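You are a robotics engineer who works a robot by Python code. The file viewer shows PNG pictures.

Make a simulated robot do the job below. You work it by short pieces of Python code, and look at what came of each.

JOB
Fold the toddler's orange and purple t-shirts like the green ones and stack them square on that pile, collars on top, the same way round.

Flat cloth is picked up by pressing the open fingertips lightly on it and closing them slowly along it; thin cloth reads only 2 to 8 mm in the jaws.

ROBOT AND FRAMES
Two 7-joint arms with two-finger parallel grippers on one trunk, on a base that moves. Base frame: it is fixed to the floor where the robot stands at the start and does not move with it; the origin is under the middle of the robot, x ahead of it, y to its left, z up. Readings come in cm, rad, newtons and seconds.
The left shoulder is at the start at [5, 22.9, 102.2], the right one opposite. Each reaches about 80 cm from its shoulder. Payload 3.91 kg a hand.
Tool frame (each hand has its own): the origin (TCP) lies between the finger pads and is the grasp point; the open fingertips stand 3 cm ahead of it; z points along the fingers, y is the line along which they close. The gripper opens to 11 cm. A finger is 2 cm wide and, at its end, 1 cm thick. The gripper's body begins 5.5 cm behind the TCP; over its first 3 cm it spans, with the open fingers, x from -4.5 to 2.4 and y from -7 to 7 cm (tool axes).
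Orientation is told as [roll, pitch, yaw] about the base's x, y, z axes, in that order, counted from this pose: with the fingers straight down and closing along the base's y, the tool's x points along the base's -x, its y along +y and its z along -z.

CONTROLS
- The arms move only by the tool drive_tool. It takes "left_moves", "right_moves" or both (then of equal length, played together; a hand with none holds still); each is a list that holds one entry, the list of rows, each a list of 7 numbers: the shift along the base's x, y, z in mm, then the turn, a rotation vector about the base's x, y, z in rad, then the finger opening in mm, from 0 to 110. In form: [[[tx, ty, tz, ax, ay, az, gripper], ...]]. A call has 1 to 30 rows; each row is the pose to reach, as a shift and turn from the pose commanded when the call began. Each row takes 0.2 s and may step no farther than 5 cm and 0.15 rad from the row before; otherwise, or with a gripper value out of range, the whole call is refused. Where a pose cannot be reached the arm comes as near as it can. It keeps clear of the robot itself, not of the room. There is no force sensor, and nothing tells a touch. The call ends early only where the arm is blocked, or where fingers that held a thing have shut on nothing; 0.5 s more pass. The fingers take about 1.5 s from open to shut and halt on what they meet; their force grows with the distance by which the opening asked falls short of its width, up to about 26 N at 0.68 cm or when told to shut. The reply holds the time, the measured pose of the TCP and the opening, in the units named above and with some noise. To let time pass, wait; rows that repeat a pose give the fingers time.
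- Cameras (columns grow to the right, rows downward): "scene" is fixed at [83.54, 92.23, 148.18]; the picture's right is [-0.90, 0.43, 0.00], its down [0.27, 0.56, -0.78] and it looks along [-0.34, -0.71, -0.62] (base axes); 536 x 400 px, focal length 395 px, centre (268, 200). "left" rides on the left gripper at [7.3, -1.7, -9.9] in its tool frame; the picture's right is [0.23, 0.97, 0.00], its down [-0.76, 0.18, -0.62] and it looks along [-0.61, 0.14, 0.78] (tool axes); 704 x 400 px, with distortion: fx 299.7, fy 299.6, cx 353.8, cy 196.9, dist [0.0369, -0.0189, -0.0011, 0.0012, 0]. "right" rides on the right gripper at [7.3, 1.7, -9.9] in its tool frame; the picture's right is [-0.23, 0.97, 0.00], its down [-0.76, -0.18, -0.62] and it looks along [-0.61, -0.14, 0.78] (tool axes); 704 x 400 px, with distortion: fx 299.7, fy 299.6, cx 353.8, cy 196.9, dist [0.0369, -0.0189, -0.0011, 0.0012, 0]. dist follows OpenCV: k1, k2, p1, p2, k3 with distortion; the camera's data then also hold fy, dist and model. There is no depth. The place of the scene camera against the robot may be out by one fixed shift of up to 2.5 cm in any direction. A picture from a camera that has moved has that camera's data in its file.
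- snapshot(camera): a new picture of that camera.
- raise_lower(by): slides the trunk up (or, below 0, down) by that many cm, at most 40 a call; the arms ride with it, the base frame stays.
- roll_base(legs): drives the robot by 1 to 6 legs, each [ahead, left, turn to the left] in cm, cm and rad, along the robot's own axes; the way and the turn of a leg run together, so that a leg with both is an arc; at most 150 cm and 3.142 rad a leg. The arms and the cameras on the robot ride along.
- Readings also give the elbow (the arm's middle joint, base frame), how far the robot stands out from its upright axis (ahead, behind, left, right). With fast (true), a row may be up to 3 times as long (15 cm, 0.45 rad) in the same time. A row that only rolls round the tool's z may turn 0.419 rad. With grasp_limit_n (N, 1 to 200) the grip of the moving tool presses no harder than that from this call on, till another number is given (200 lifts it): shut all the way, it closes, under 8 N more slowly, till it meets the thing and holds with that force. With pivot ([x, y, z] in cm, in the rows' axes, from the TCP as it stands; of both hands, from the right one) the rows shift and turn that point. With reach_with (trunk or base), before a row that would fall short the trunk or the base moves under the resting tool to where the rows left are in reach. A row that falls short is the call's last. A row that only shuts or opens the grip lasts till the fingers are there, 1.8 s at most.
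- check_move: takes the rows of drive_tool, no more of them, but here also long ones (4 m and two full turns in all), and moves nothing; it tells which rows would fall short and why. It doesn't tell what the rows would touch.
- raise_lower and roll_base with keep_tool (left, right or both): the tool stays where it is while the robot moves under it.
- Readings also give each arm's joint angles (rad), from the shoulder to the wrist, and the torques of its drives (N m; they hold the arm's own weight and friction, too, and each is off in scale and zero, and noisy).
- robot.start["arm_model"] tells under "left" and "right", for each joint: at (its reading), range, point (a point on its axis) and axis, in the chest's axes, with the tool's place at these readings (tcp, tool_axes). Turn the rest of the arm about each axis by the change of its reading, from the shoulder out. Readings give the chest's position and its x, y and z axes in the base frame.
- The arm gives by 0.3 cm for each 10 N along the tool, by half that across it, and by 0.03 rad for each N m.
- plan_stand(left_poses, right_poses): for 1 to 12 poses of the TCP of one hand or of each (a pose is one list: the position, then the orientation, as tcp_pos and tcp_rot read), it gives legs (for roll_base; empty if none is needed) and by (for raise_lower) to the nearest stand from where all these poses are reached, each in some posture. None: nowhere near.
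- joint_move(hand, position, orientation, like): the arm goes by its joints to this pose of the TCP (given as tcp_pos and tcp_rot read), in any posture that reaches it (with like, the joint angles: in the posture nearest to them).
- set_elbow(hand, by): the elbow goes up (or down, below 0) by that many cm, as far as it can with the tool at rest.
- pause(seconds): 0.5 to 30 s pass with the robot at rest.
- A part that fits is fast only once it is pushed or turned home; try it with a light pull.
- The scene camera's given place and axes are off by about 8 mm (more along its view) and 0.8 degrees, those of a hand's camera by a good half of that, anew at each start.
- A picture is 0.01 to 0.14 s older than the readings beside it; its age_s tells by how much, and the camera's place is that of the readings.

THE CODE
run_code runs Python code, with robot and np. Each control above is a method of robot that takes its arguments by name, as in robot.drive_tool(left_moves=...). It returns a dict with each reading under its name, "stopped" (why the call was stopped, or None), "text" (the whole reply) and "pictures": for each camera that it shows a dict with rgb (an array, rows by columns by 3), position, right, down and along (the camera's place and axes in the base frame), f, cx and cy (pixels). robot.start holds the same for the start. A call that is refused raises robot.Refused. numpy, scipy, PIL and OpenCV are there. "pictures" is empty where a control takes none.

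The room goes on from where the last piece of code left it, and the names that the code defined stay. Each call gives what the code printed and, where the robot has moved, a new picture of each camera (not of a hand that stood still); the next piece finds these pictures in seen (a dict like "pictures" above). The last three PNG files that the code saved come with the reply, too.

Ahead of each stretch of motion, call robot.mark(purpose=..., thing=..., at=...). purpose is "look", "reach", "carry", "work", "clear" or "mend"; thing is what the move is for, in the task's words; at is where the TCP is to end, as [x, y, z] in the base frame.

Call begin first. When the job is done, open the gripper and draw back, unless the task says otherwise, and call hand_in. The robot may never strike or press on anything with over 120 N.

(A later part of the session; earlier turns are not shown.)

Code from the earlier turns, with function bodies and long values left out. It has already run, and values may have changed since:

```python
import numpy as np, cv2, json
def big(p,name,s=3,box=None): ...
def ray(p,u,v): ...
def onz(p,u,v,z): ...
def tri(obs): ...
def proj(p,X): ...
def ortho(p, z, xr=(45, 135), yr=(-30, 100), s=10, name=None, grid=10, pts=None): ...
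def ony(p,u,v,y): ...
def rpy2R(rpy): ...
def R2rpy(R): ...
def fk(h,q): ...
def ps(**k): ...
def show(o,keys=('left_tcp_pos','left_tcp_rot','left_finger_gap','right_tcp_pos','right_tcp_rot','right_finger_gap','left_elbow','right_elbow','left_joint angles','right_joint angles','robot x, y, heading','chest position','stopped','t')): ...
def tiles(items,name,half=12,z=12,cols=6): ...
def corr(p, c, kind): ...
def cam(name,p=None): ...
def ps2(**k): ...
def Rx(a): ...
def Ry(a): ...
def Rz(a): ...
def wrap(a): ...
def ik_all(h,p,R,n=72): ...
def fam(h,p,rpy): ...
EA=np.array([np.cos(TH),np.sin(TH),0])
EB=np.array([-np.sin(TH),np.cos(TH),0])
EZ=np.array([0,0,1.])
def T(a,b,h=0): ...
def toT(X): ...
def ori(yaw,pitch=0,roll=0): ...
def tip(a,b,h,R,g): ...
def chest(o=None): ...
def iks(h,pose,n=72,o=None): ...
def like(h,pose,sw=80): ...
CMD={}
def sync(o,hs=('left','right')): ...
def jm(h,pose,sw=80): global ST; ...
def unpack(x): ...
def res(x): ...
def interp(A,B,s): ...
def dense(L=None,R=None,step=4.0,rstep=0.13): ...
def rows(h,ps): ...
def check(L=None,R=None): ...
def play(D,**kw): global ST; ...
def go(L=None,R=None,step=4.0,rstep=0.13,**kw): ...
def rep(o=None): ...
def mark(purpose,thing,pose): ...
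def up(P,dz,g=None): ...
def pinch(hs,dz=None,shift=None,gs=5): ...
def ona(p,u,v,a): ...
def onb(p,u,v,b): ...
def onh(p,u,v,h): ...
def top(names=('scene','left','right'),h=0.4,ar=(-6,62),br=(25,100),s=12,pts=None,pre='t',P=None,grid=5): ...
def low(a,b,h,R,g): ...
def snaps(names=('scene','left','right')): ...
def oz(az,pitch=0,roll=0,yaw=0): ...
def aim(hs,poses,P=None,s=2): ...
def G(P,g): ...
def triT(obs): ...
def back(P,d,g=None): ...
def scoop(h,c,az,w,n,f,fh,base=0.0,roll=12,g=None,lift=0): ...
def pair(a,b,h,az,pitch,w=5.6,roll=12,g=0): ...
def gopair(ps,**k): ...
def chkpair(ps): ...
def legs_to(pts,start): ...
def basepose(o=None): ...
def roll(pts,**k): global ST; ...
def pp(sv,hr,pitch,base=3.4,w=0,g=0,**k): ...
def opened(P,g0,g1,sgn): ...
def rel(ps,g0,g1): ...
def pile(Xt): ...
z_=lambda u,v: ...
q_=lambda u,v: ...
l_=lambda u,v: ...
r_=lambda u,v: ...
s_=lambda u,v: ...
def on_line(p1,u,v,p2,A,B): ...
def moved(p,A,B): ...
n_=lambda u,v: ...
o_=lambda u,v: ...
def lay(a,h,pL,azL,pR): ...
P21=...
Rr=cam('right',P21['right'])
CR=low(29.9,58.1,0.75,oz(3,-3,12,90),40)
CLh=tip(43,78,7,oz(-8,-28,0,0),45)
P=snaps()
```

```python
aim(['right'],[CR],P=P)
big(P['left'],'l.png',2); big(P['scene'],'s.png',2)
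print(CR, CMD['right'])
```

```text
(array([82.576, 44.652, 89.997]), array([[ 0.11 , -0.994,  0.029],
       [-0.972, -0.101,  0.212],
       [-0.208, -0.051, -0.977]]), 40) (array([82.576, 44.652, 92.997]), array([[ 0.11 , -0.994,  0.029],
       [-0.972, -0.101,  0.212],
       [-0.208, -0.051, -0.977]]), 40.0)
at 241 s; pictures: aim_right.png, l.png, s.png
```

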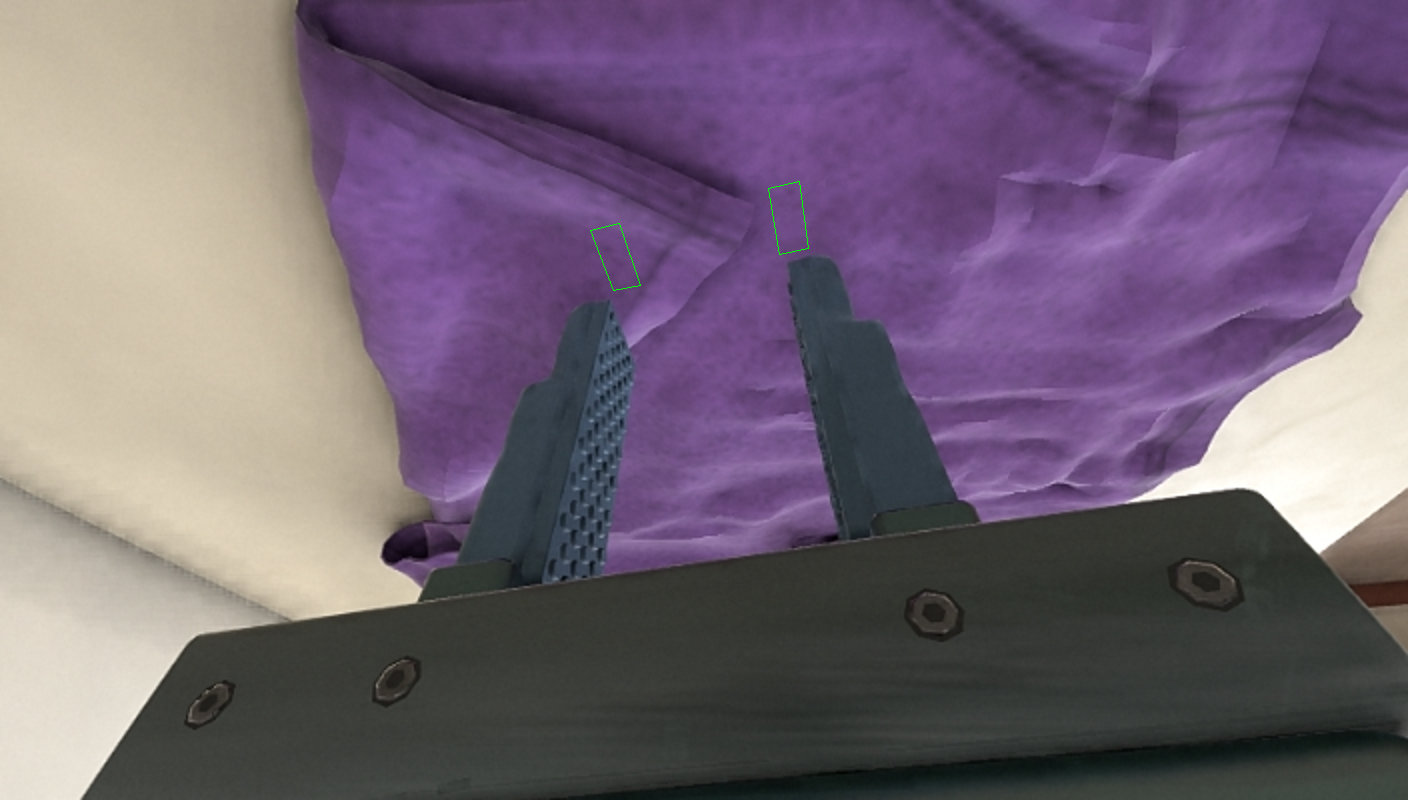

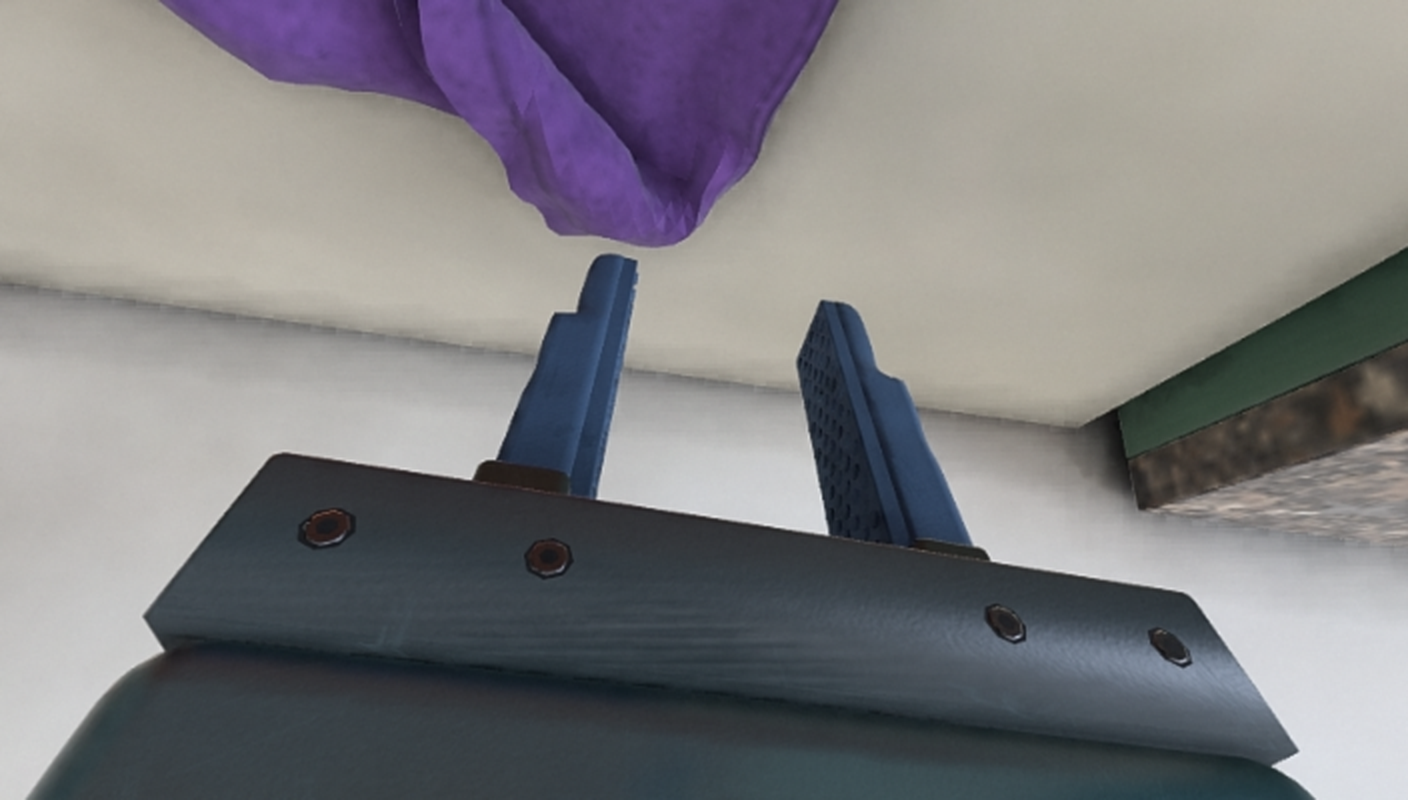

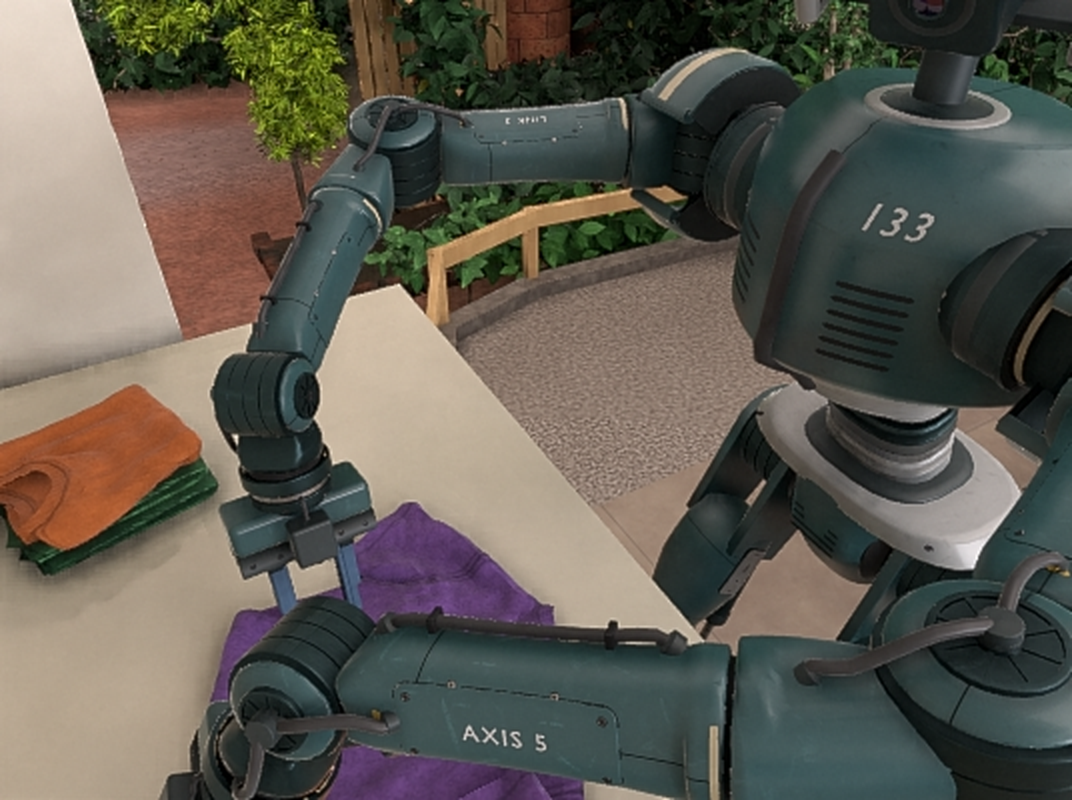

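```python
CR=low(29.9,58.2,0.78,oz(3,-3,12,90),40)
mark('mend','folded-back hem corner of the purple t-shirt',CR)
go(None,[up(CR,0.6),CR],step=2.5)
pinch(['right'],shift={'right':EA*1.0})
rep()
p,R,g=CMD['right']
go(None,[(p+EZ*2.0+EA*0.5,R,0),(p+EZ*4.5+EA*2.0-EB*1.0,R,0)],step=2.5)
rep()
P=snaps();big(P['right'],'r.png',2);big(P['scene'],'s.png',2)
```

```text
left tip [43.07 78.11  6.98] err [ 0.06  0.1  -0.02] [ 0.004 -0.001  0.003] gap 4.4 elb [10. 98. 32.] q [ 1.57  0.36 -1.78  1.13  1.33 -1.    0.75] tq [16.3, 0.5, 5.49, -1.03, -0.25, 0.35, -0.07]
right tip [30.88 58.23  1.16] err [-0.02  0.04  0.06] [-0.002  0.001 -0.002] gap 0.32 elb [10. 33. 31.] q [ 1.55  0.4  -1.87  1.27  1.77 -1.09 -0.8 ] tq [15.14, -0.03, 5.76, -0.4, -0.03, 0.26, 0.01]
t 243.2 chest [27.78, 50.3, 118.37] None
left tip [43.07 78.11  6.93] err [ 0.06  0.1  -0.07] [ 0.004 -0.001  0.003] gap 4.4 elb [10. 98. 32.] q [ 1.57  0.35 -1.79  1.13  1.33 -1.    0.75] tq [16.64, 0.9, 5.72, -0.77, -0.19, 0.24, -0.09]
right tip [32.9  57.27  5.59] err [-0.    0.08 -0.01] [-0.001  0.    -0.002] gap 0.32 elb [10. 33. 33.] q [ 1.62  0.4  -1.84  1.2   1.83 -1.18 -0.87] tq [16.09, 0.03, 5.69, -0.26, 0.07, 0.11, 0.04]
t 244.3 chest [27.79, 50.31, 118.41] None
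at 244 s; pictures: scene, right, r.png, s.png
```

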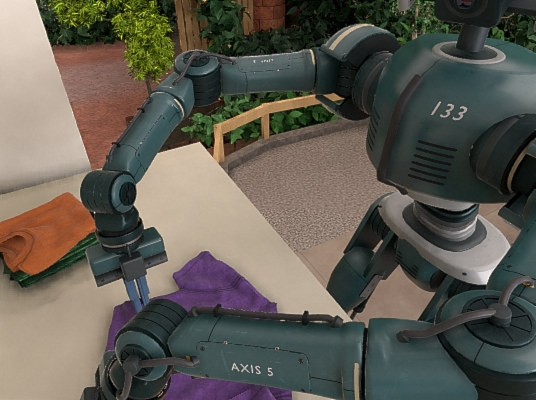

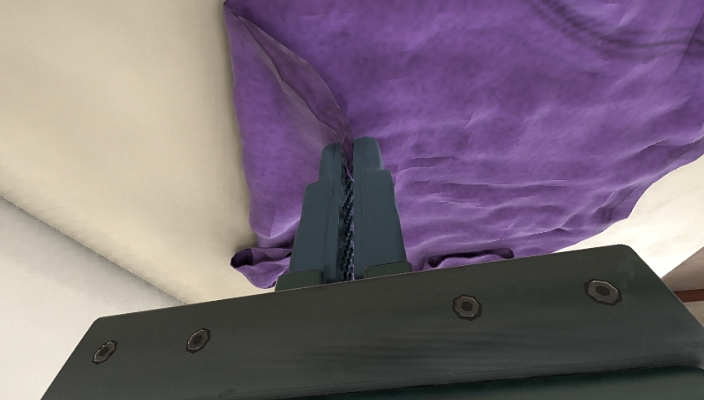

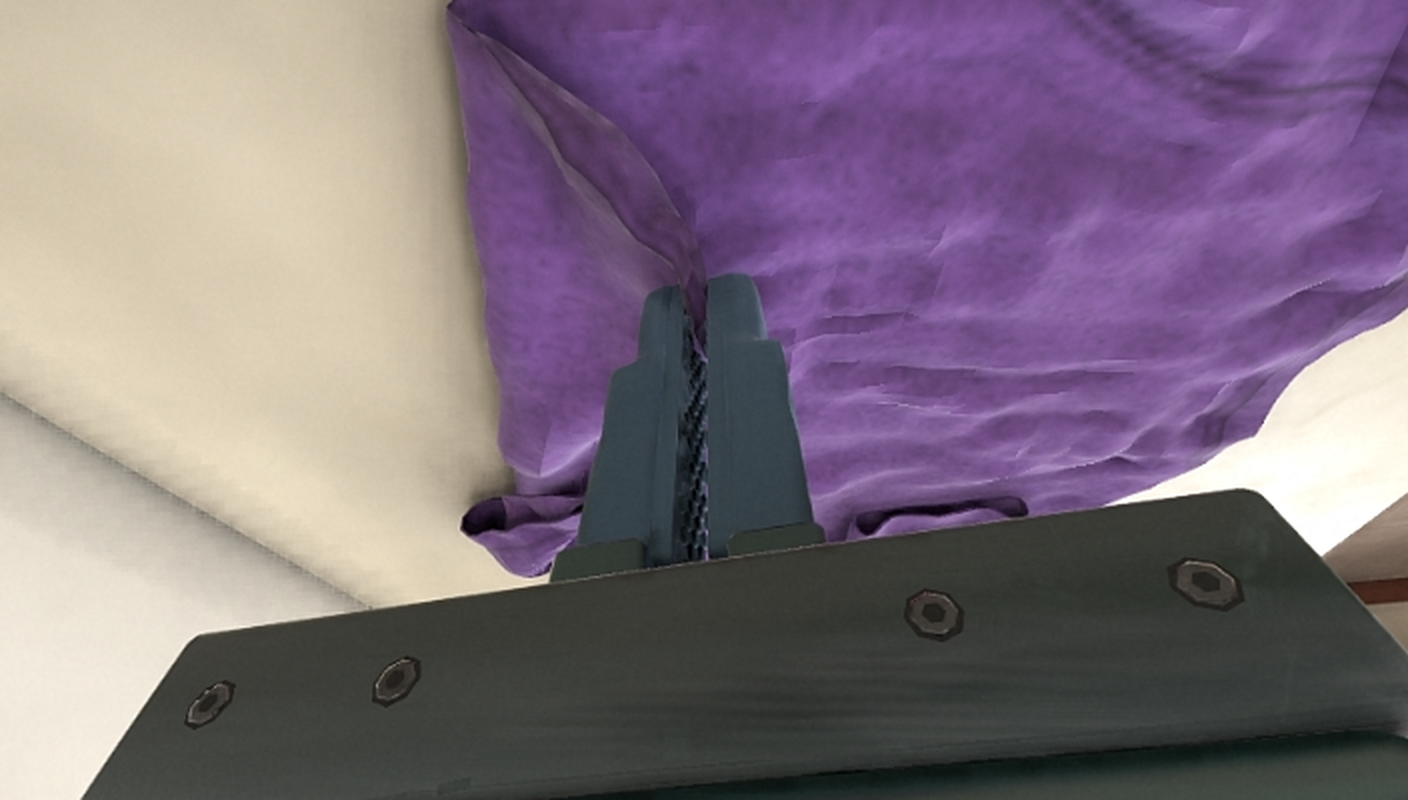

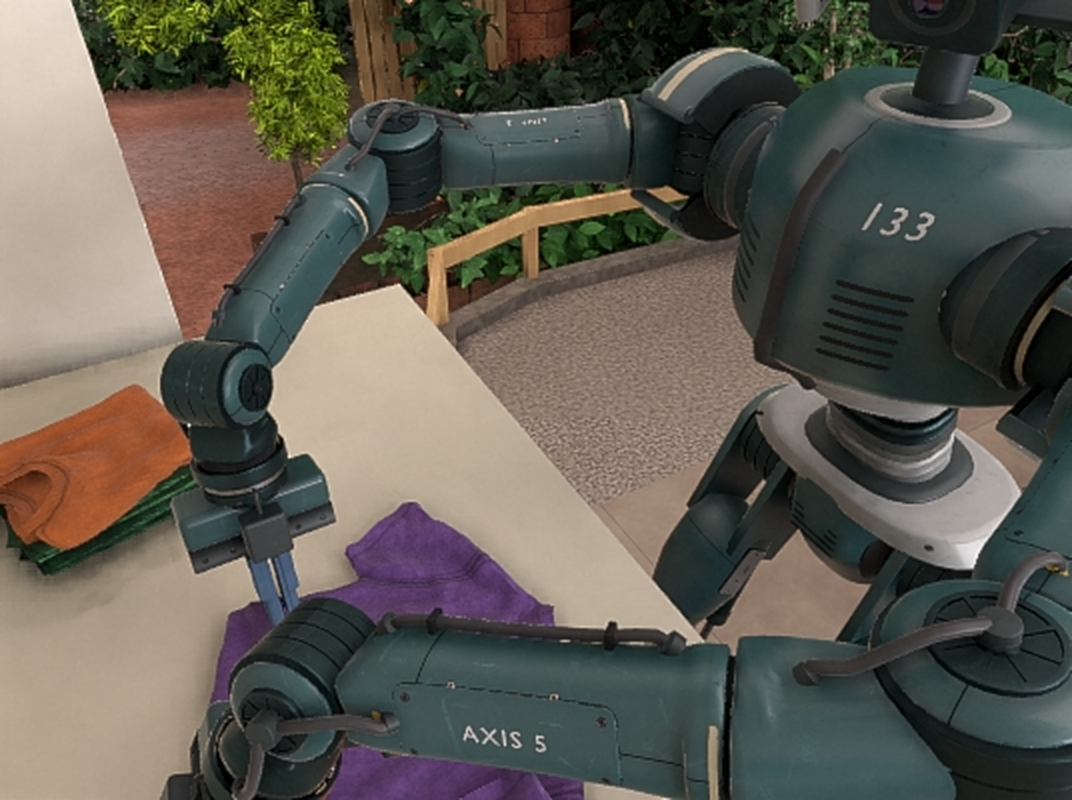

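```python
W=[tip(36,55.3,7.6,oz(-4,-9,8,90),0),tip(39.5,53.2,7.0,oz(-10,-16,4,90),0),tip(42.6,51.2,4.6,oz(-16,-22,0,90),0),tip(44.6,49.9,1.6,oz(-20,-25,0,90),0)]
o=check(None,W)
if 'every row' in o['text']:
    mark('mend','folded-back hem corner of the purple t-shirt',W[-1])
    go(None,W,step=2.5)
rep()
P=snaps();big(P['right'],'r.png',2);big(P['left'],'l.png',2)
top(['scene'],P=P,h=0.5,ar=(0,60),br=(38,98),s=14)
```

```text
every row is in reach
left tip [43.06 78.11  6.99] err [ 0.05  0.1  -0.01] [ 0.003 -0.001  0.003] gap 4.4 elb [10. 98. 32.] q [ 1.57  0.35 -1.79  1.13  1.33 -1.    0.75] tq [16.22, 0.38, 5.53, -1.14, -0.25, 0.38, -0.08]
right tip [44.6  49.91  1.63] err [0.01 0.01 0.03] [ 0.     0.001 -0.003] gap 0.32 elb [11. 39. 31.] q [ 1.56  0.21 -2.02  0.84  1.46 -1.   -0.44] tq [16.39, -0.41, 4.01, -1.75, -0.31, 0.19, -0.06]
t 246.3 chest [27.79, 50.29, 118.48] None
at 247 s; pictures: scene, right, r.png, l.png, tscene.png
```

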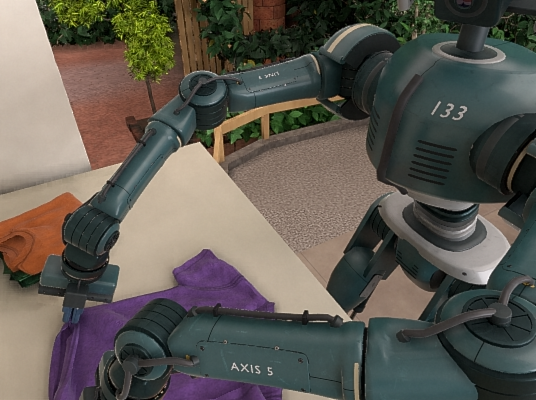

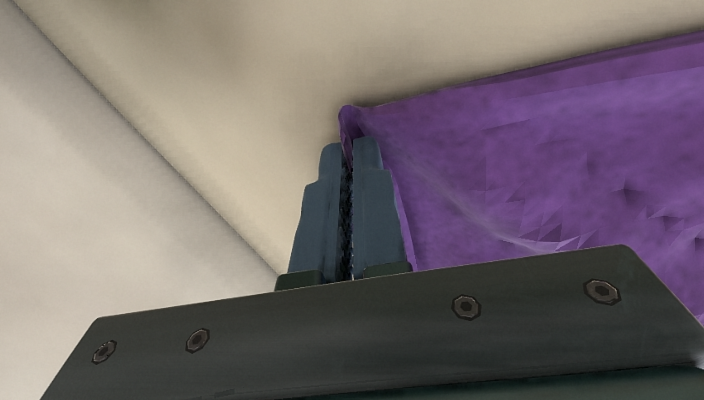

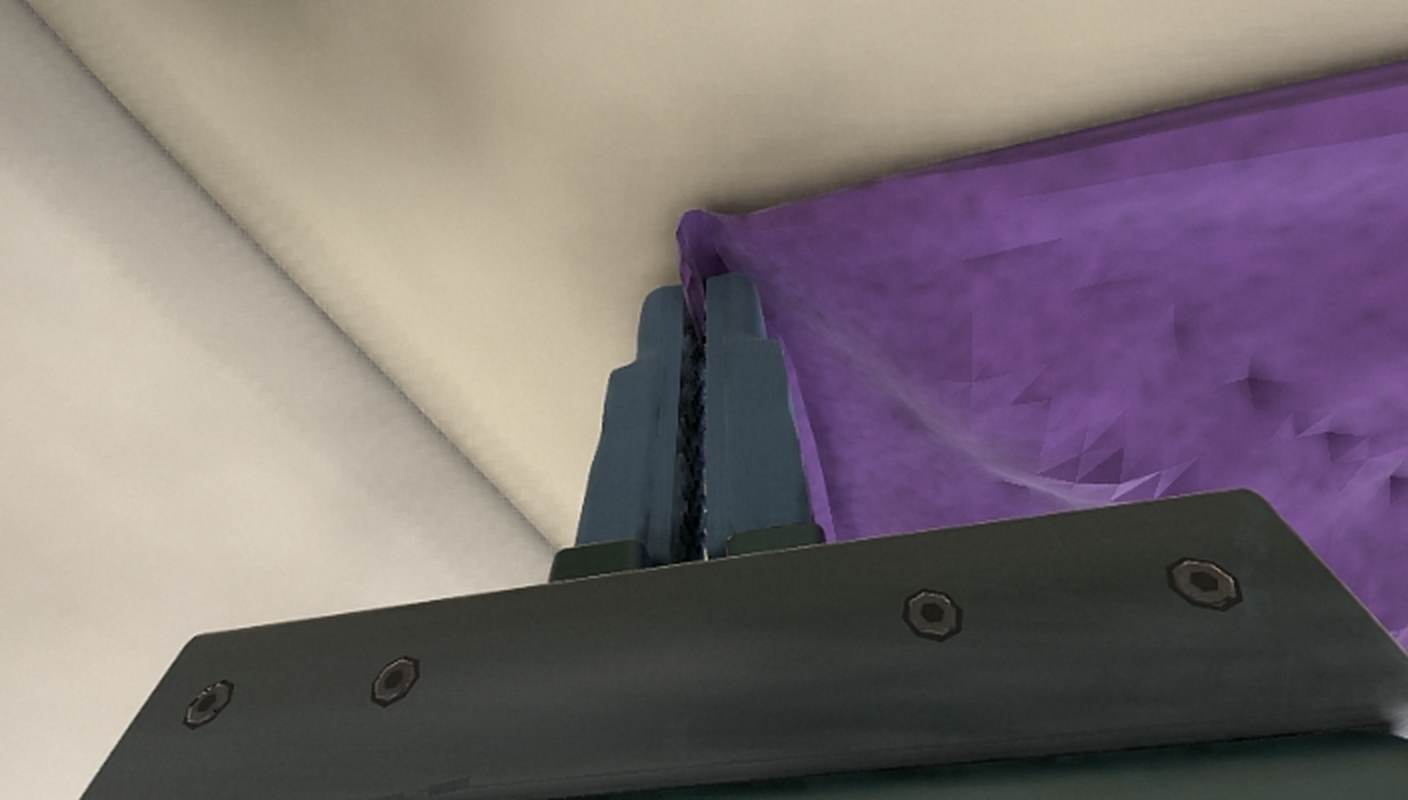

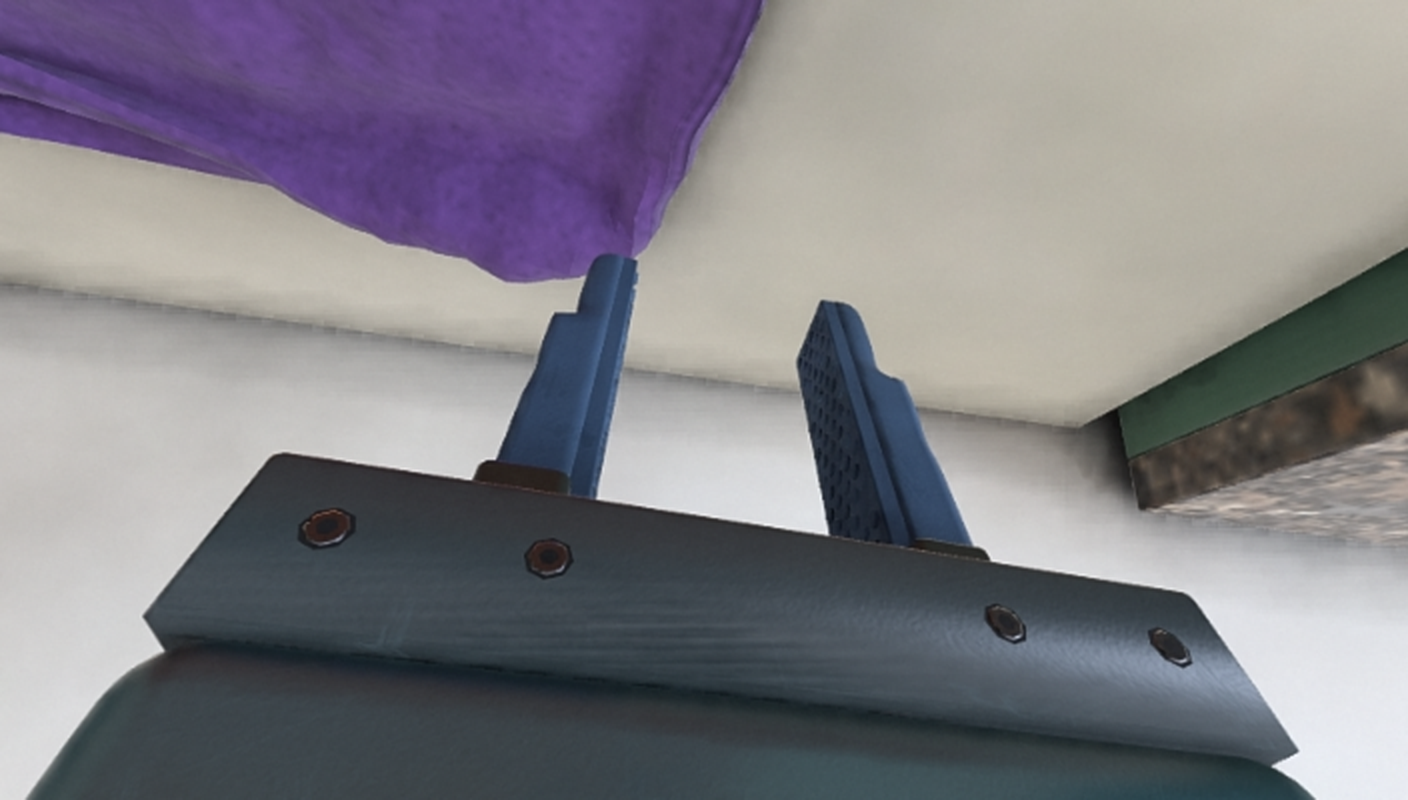

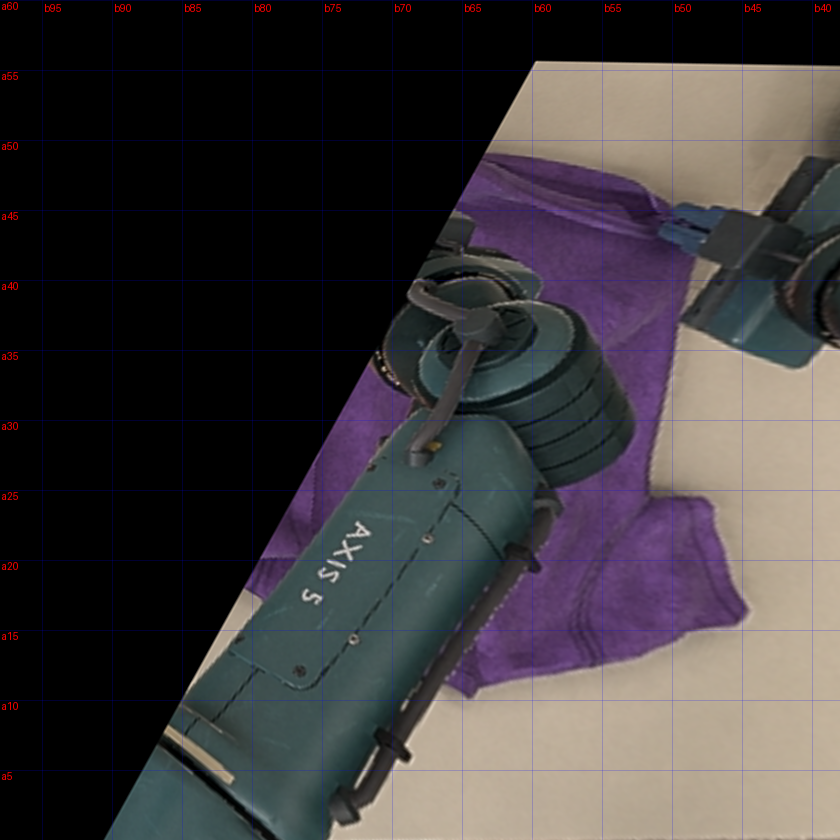

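```python
top(['left','right'],P=P,h=0.5,ar=(20,60),br=(42,92),s=18)
```

```text
at 247 s; pictures: tleft.png, tright.png
```

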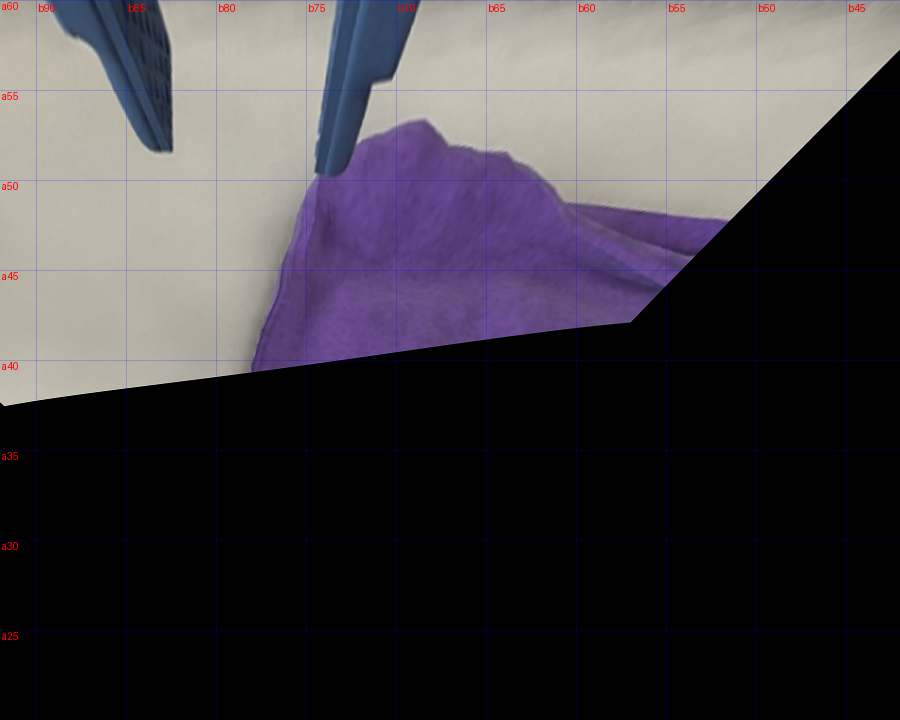

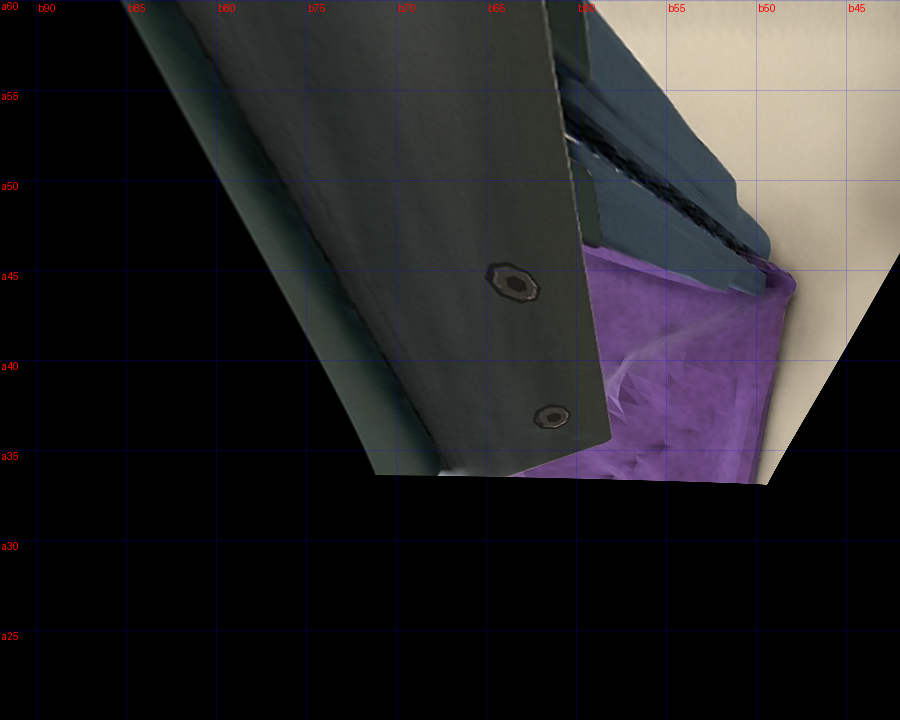

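```python
P0=CMD['right'];sgn=np.sign(P0[1][2,1]);print(sgn)
Q=opened(P0,3,20,sgn)
u=np.cos(np.radians(-15))*EA+np.sin(np.radians(-15))*EB
W=[Q,Q,(Q[0]+u*1.6-EZ*0.5,Q[1],20),(Q[0]+u*3.6-EZ*0.5,Q[1],20),tip(48,48.5,6,oz(-18,-30,0,90),24),tip(42,50,13,oz(-10,-22,0,80),30)]
o=check(None,W)
if 'every row' in o['text']:
    mark('clear','hem corner of the purple t-shirt',W[-1])
    go(None,W,step=3.5)
rep()
P=snaps();big(P['right'],'r.png',2)
top(['scene','left'],P=P,h=0.5,ar=(0,60),br=(38,98),s=14)
```

```text
-1.0
every row is in reach
left tip [43.09 78.12  6.94] err [ 0.08  0.11 -0.06] [ 0.003 -0.001  0.003] gap 4.4 elb [10. 98. 32.] q [ 1.57  0.35 -1.79  1.13  1.33 -1.    0.75] tq [16.34, -0.01, 5.48, -0.99, -0.25, 0.29, -0.06]
right tip [42.03 50.08 13.  ] err [ 0.02  0.08 -0.  ] [-0.001 -0.002  0.004] gap 3.02 elb [10. 34. 38.] q [ 1.8   0.36 -1.98  1.11  1.59 -1.14 -0.45] tq [15.75, -0.8, 5.25, -2.19, -0.24, 0.1, -0.06]
t 249.5 chest [27.82, 50.28, 118.57] None
at 249 s; pictures: scene, right, r.png, tscene.png, tleft.png
```

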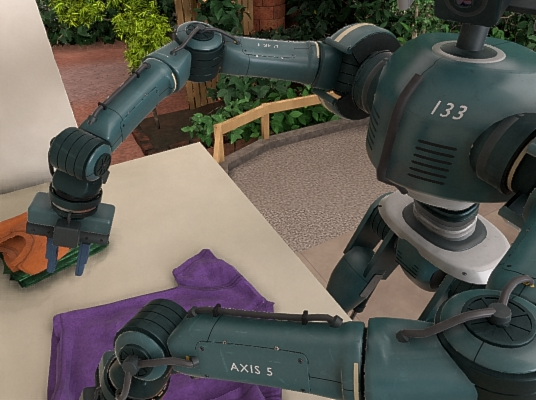

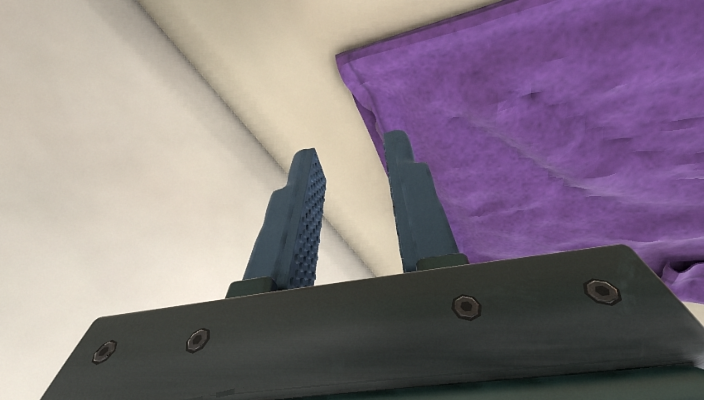

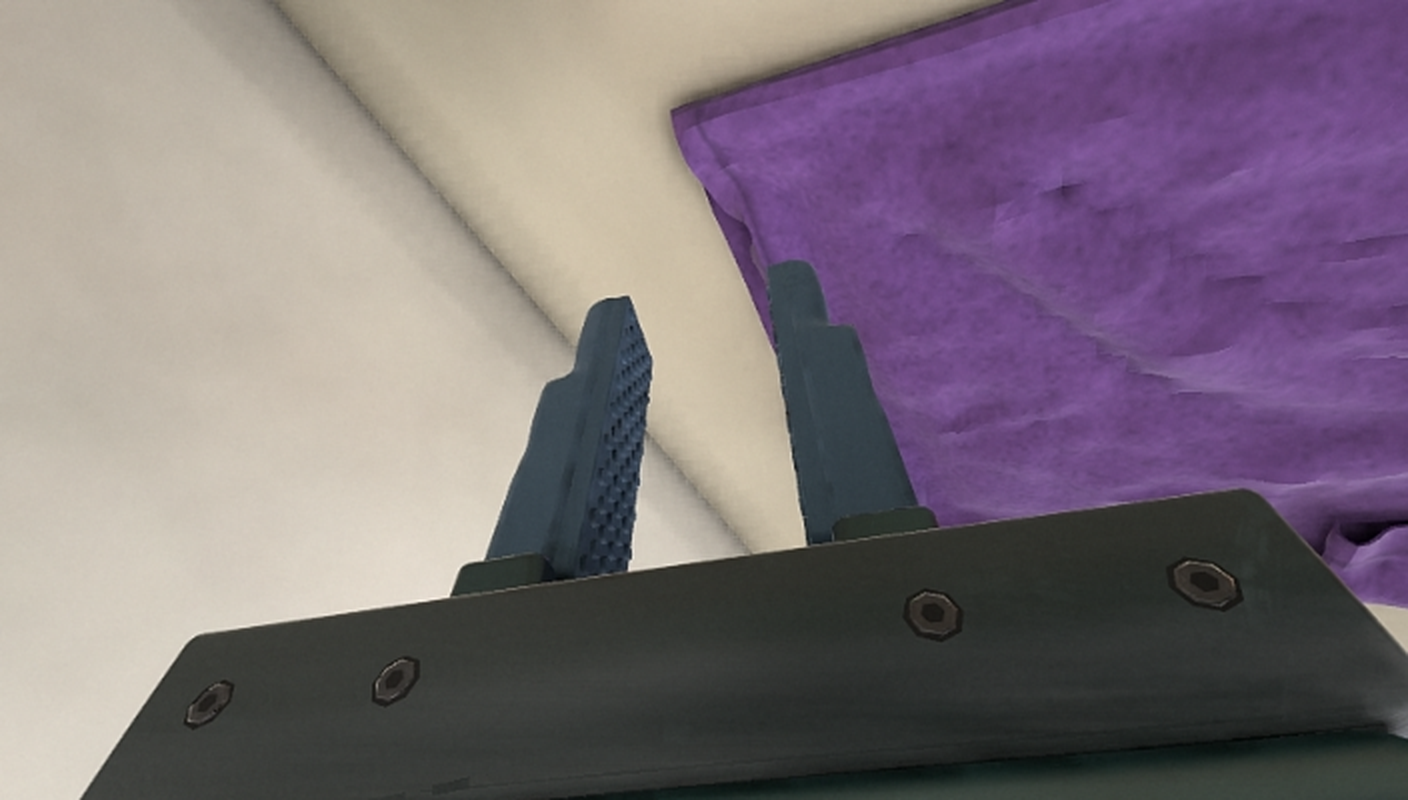

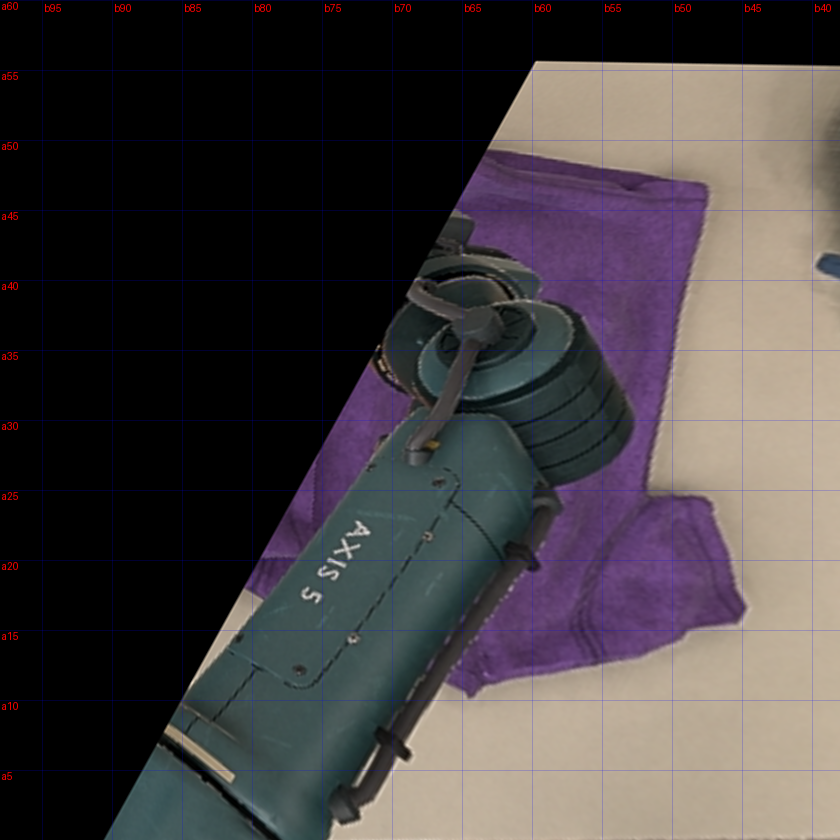

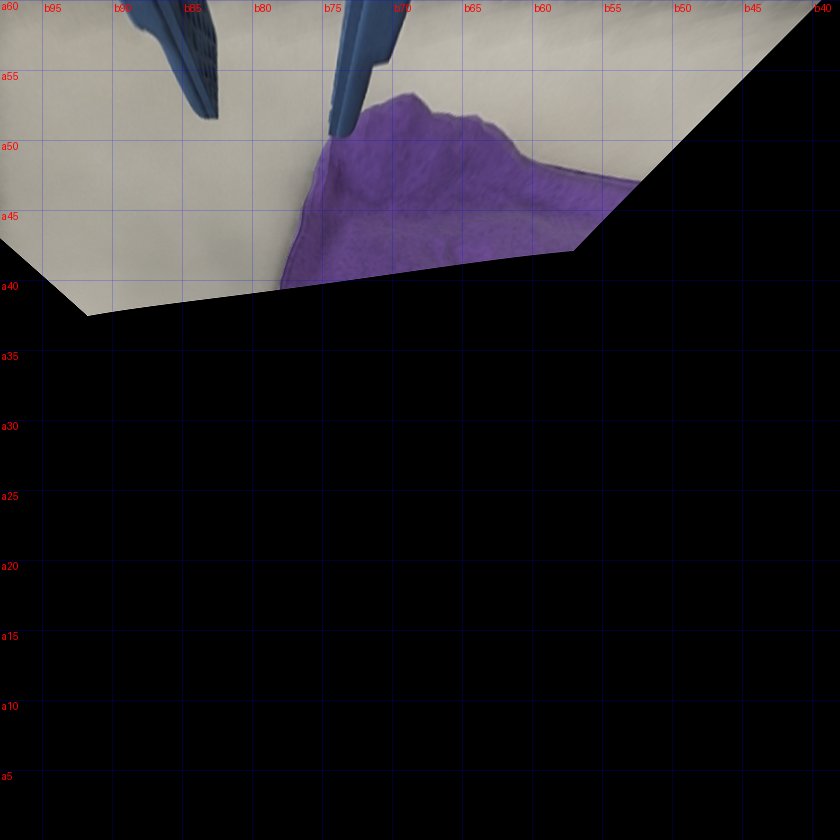

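```python
W=[tip(32,58,15,oz(-2,-14,0,48),34),tip(21,68,15,oz(6,-8,0,15),36),tip(14,75,13,oz(12,-8,0,0),36)]
o=check(None,W)
if 'every row' in o['text']:
    mark('reach','left sleeve of the purple t-shirt',W[-1])
    go(None,W,step=4.5,rstep=0.145)
rep()
P=snaps();big(P['right'],'r.png',2)
top(['right','scene'],P=P,h=0.5,ar=(0,60),br=(38,98),s=14)
```

```text
every row is in reach
left tip [43.07 78.09  6.96] err [ 0.06  0.08 -0.04] [ 0.004 -0.001  0.001] gap 4.4 elb [10. 98. 32.] q [ 1.57  0.35 -1.79  1.13  1.33 -1.    0.75] tq [16.49, 0.71, 5.48, -0.98, -0.26, 0.34, -0.07]
right tip [13.9  75.04 13.01] err [-0.11  0.04  0.01] [-0.002 -0.001  0.002] gap 3.62 elb [ 9. 46. 44.] q [ 1.95 -0.01 -1.86  1.69  1.78 -1.23  1.42] tq [11.27, 2.36, 5.52, -1.93, -0.1, 0.04, -0.05]
t 252.2 chest [27.8, 50.27, 118.62] None
at 252 s; pictures: scene, right, r.png, tright.png, tscene.png
```

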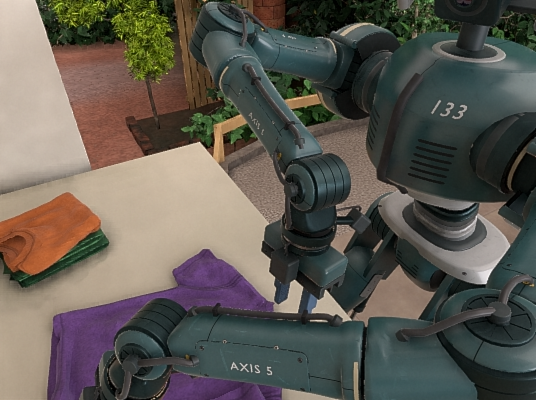

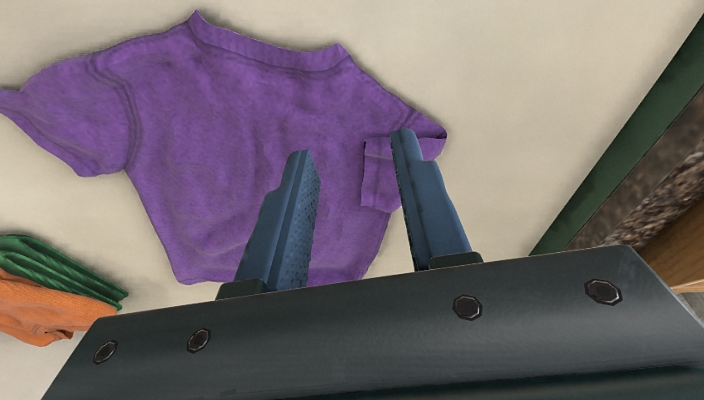

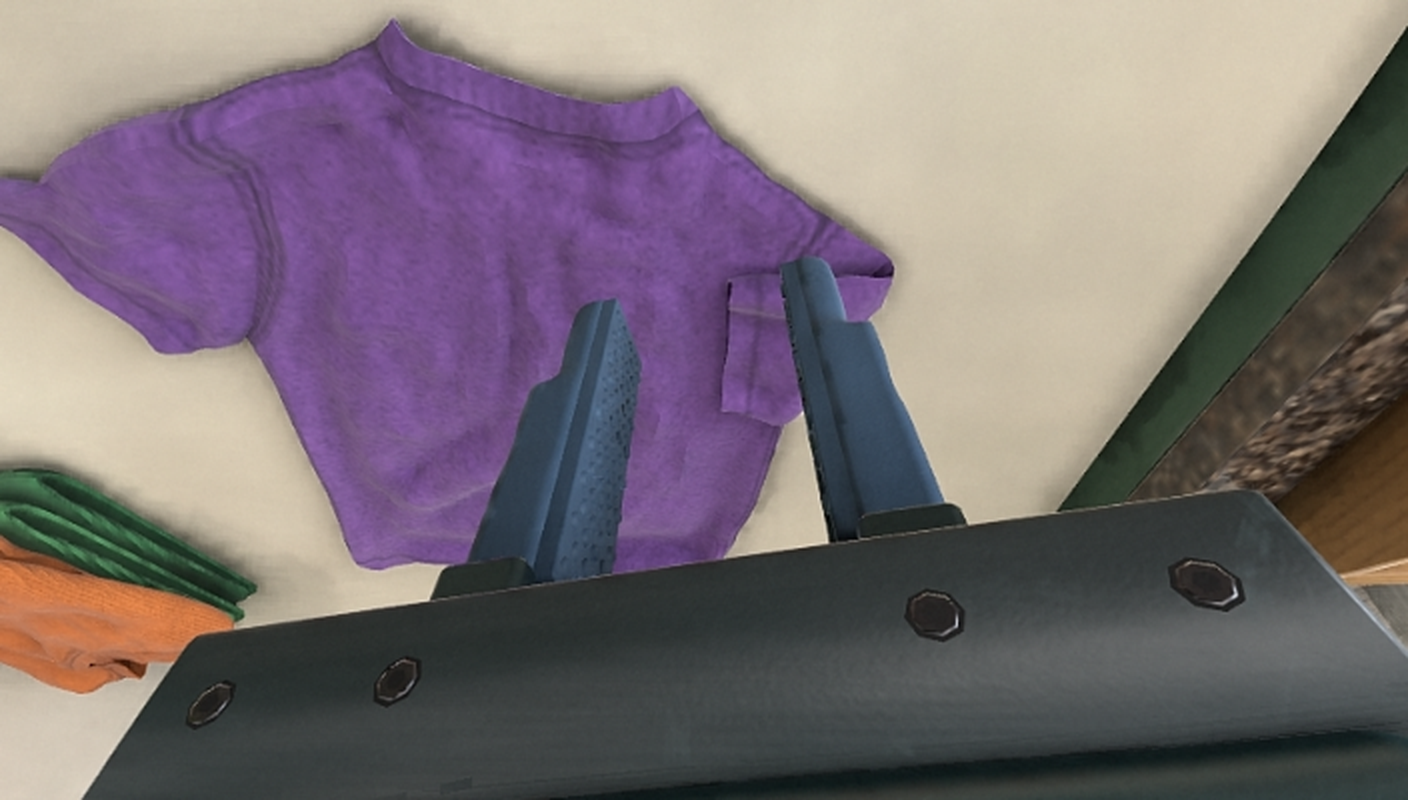

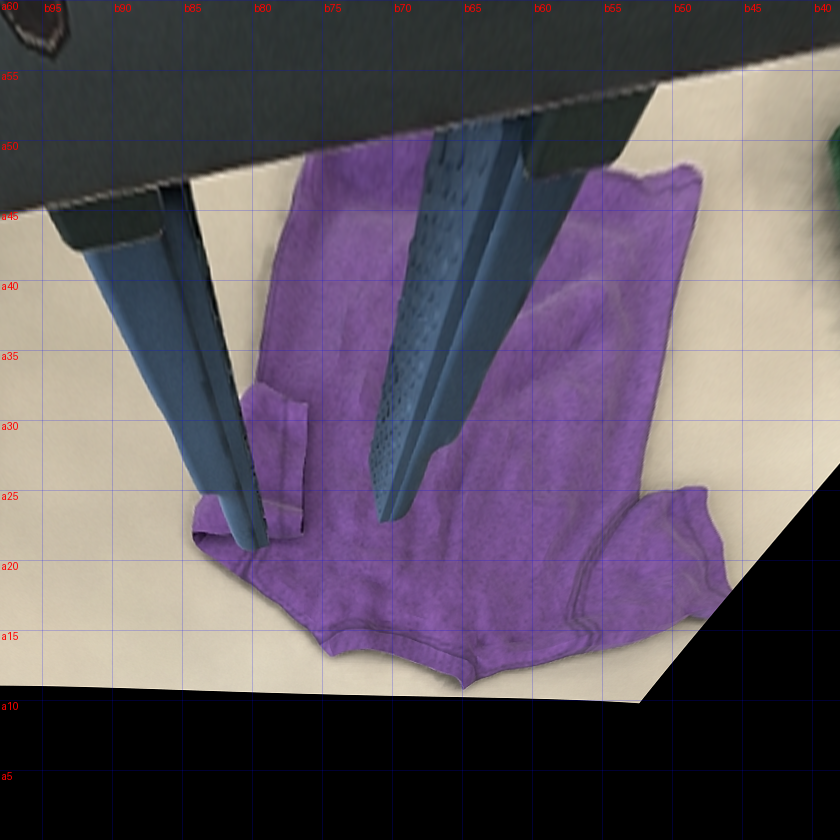

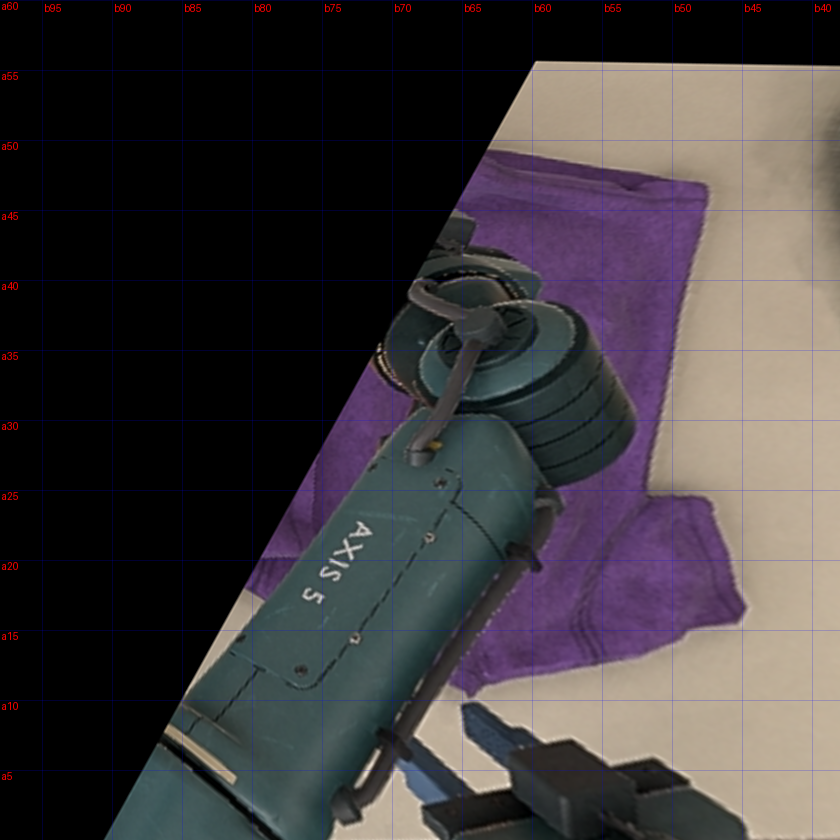

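```python
SAZ=-11.3
SU=np.array([np.cos(np.radians(SAZ)),np.sin(np.radians(SAZ))]);SV=np.array([-SU[1],SU[0]])
N0={'left':np.array([11.3,69.2]),'right':np.array([11.8,69.45])}
def sw(h,s,w): return N0[h]+SU*s+SV*w
def tosw(h,q): d=np.array(q[:2])-N0[h];return np.array([d@SU,d@SV])
def stip(h,s,w,z,R,g): q=sw(h,s,w);return tip(q[0],q[1],z,R,g)
def slow(h,s,w,z,R,g): q=sw(h,s,w);return low(q[0],q[1],z,R,g)
for nm in('left','right'): print(nm,toT(cam(nm,P[nm])['position']).round(1))
for pit in(-40,-44,-48):
    A=slow('left',36.6,12.6,0.05,oz(-8,pit,-3),42);print(pit,sw('left',36.6,12.6))
    check([up(A,4),A,stip('left',36.6,8,4.2,oz(-8,pit,4),0),stip('left',36.6,3.8,1.3,oz(-8,pit,10),0)])
pr=cam('right',P['right'])
for nm,uv in dict(tipU=(728/2,283/2),tipL=(723/2,409/2),fold=(893/2,268/2)).items():
    for hh in(0.5,1,1.5,2):
        print(nm,hh,np.round(onh(pr,uv[0],uv[1],hh),2) if True else '')
big(P['right'],'r.png',5,box=(330,90,480,240))
```

```text
left [29.8 77.8 15. ]
right [ 4.8 74.8 24.3]
-40 [49.659 74.384]
left hand would fall short: row 4 (row 4: the arm would meet the other arm; short by 4.0 cm and 0.087 rad; the last pose is in reach with the trunk moved by -10.0 cm; with reach_with the robot looks for a place from which the rows are in reach)
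-44 [49.659 74.384]
left hand would fall short: row 4 (row 4: the arm would meet the other arm; short by 3.1 cm and 0.07 rad; the last pose is in reach with the trunk moved by -10.0 cm; with reach_with the robot looks for a place from which the rows are in reach)
-48 [49.659 74.384]
left hand would fall short: row 4 (row 4: the arm would meet the other arm; short by 2.5 cm and 0.052 rad; the last pose is in reach with the trunk moved by -10.0 cm; with reach_with the robot looks for a place from which the rows are in reach)
tipU 0.5 [22.1 76.4  0.5]
tipU 1 [21.7 76.4  1. ]
tipU 1.5 [21.3 76.3  1.5]
tipU 2 [21.  76.3  2. ]
tipL 0.5 [31.1 76.2  0.5]
tipL 1 [30.5 76.2  1. ]
tipL 1.5 [30.  76.1  1.5]
tipL 2 [29.4 76.1  2. ]
fold 0.5 [21.6 84.3  0.5]
fold 1 [21.2 84.1  1. ]
fold 1.5 [20.9 83.9  1.5]
fold 2 [20.5 83.7  2. ]
at 252 s; pictures: scene, r.png
```

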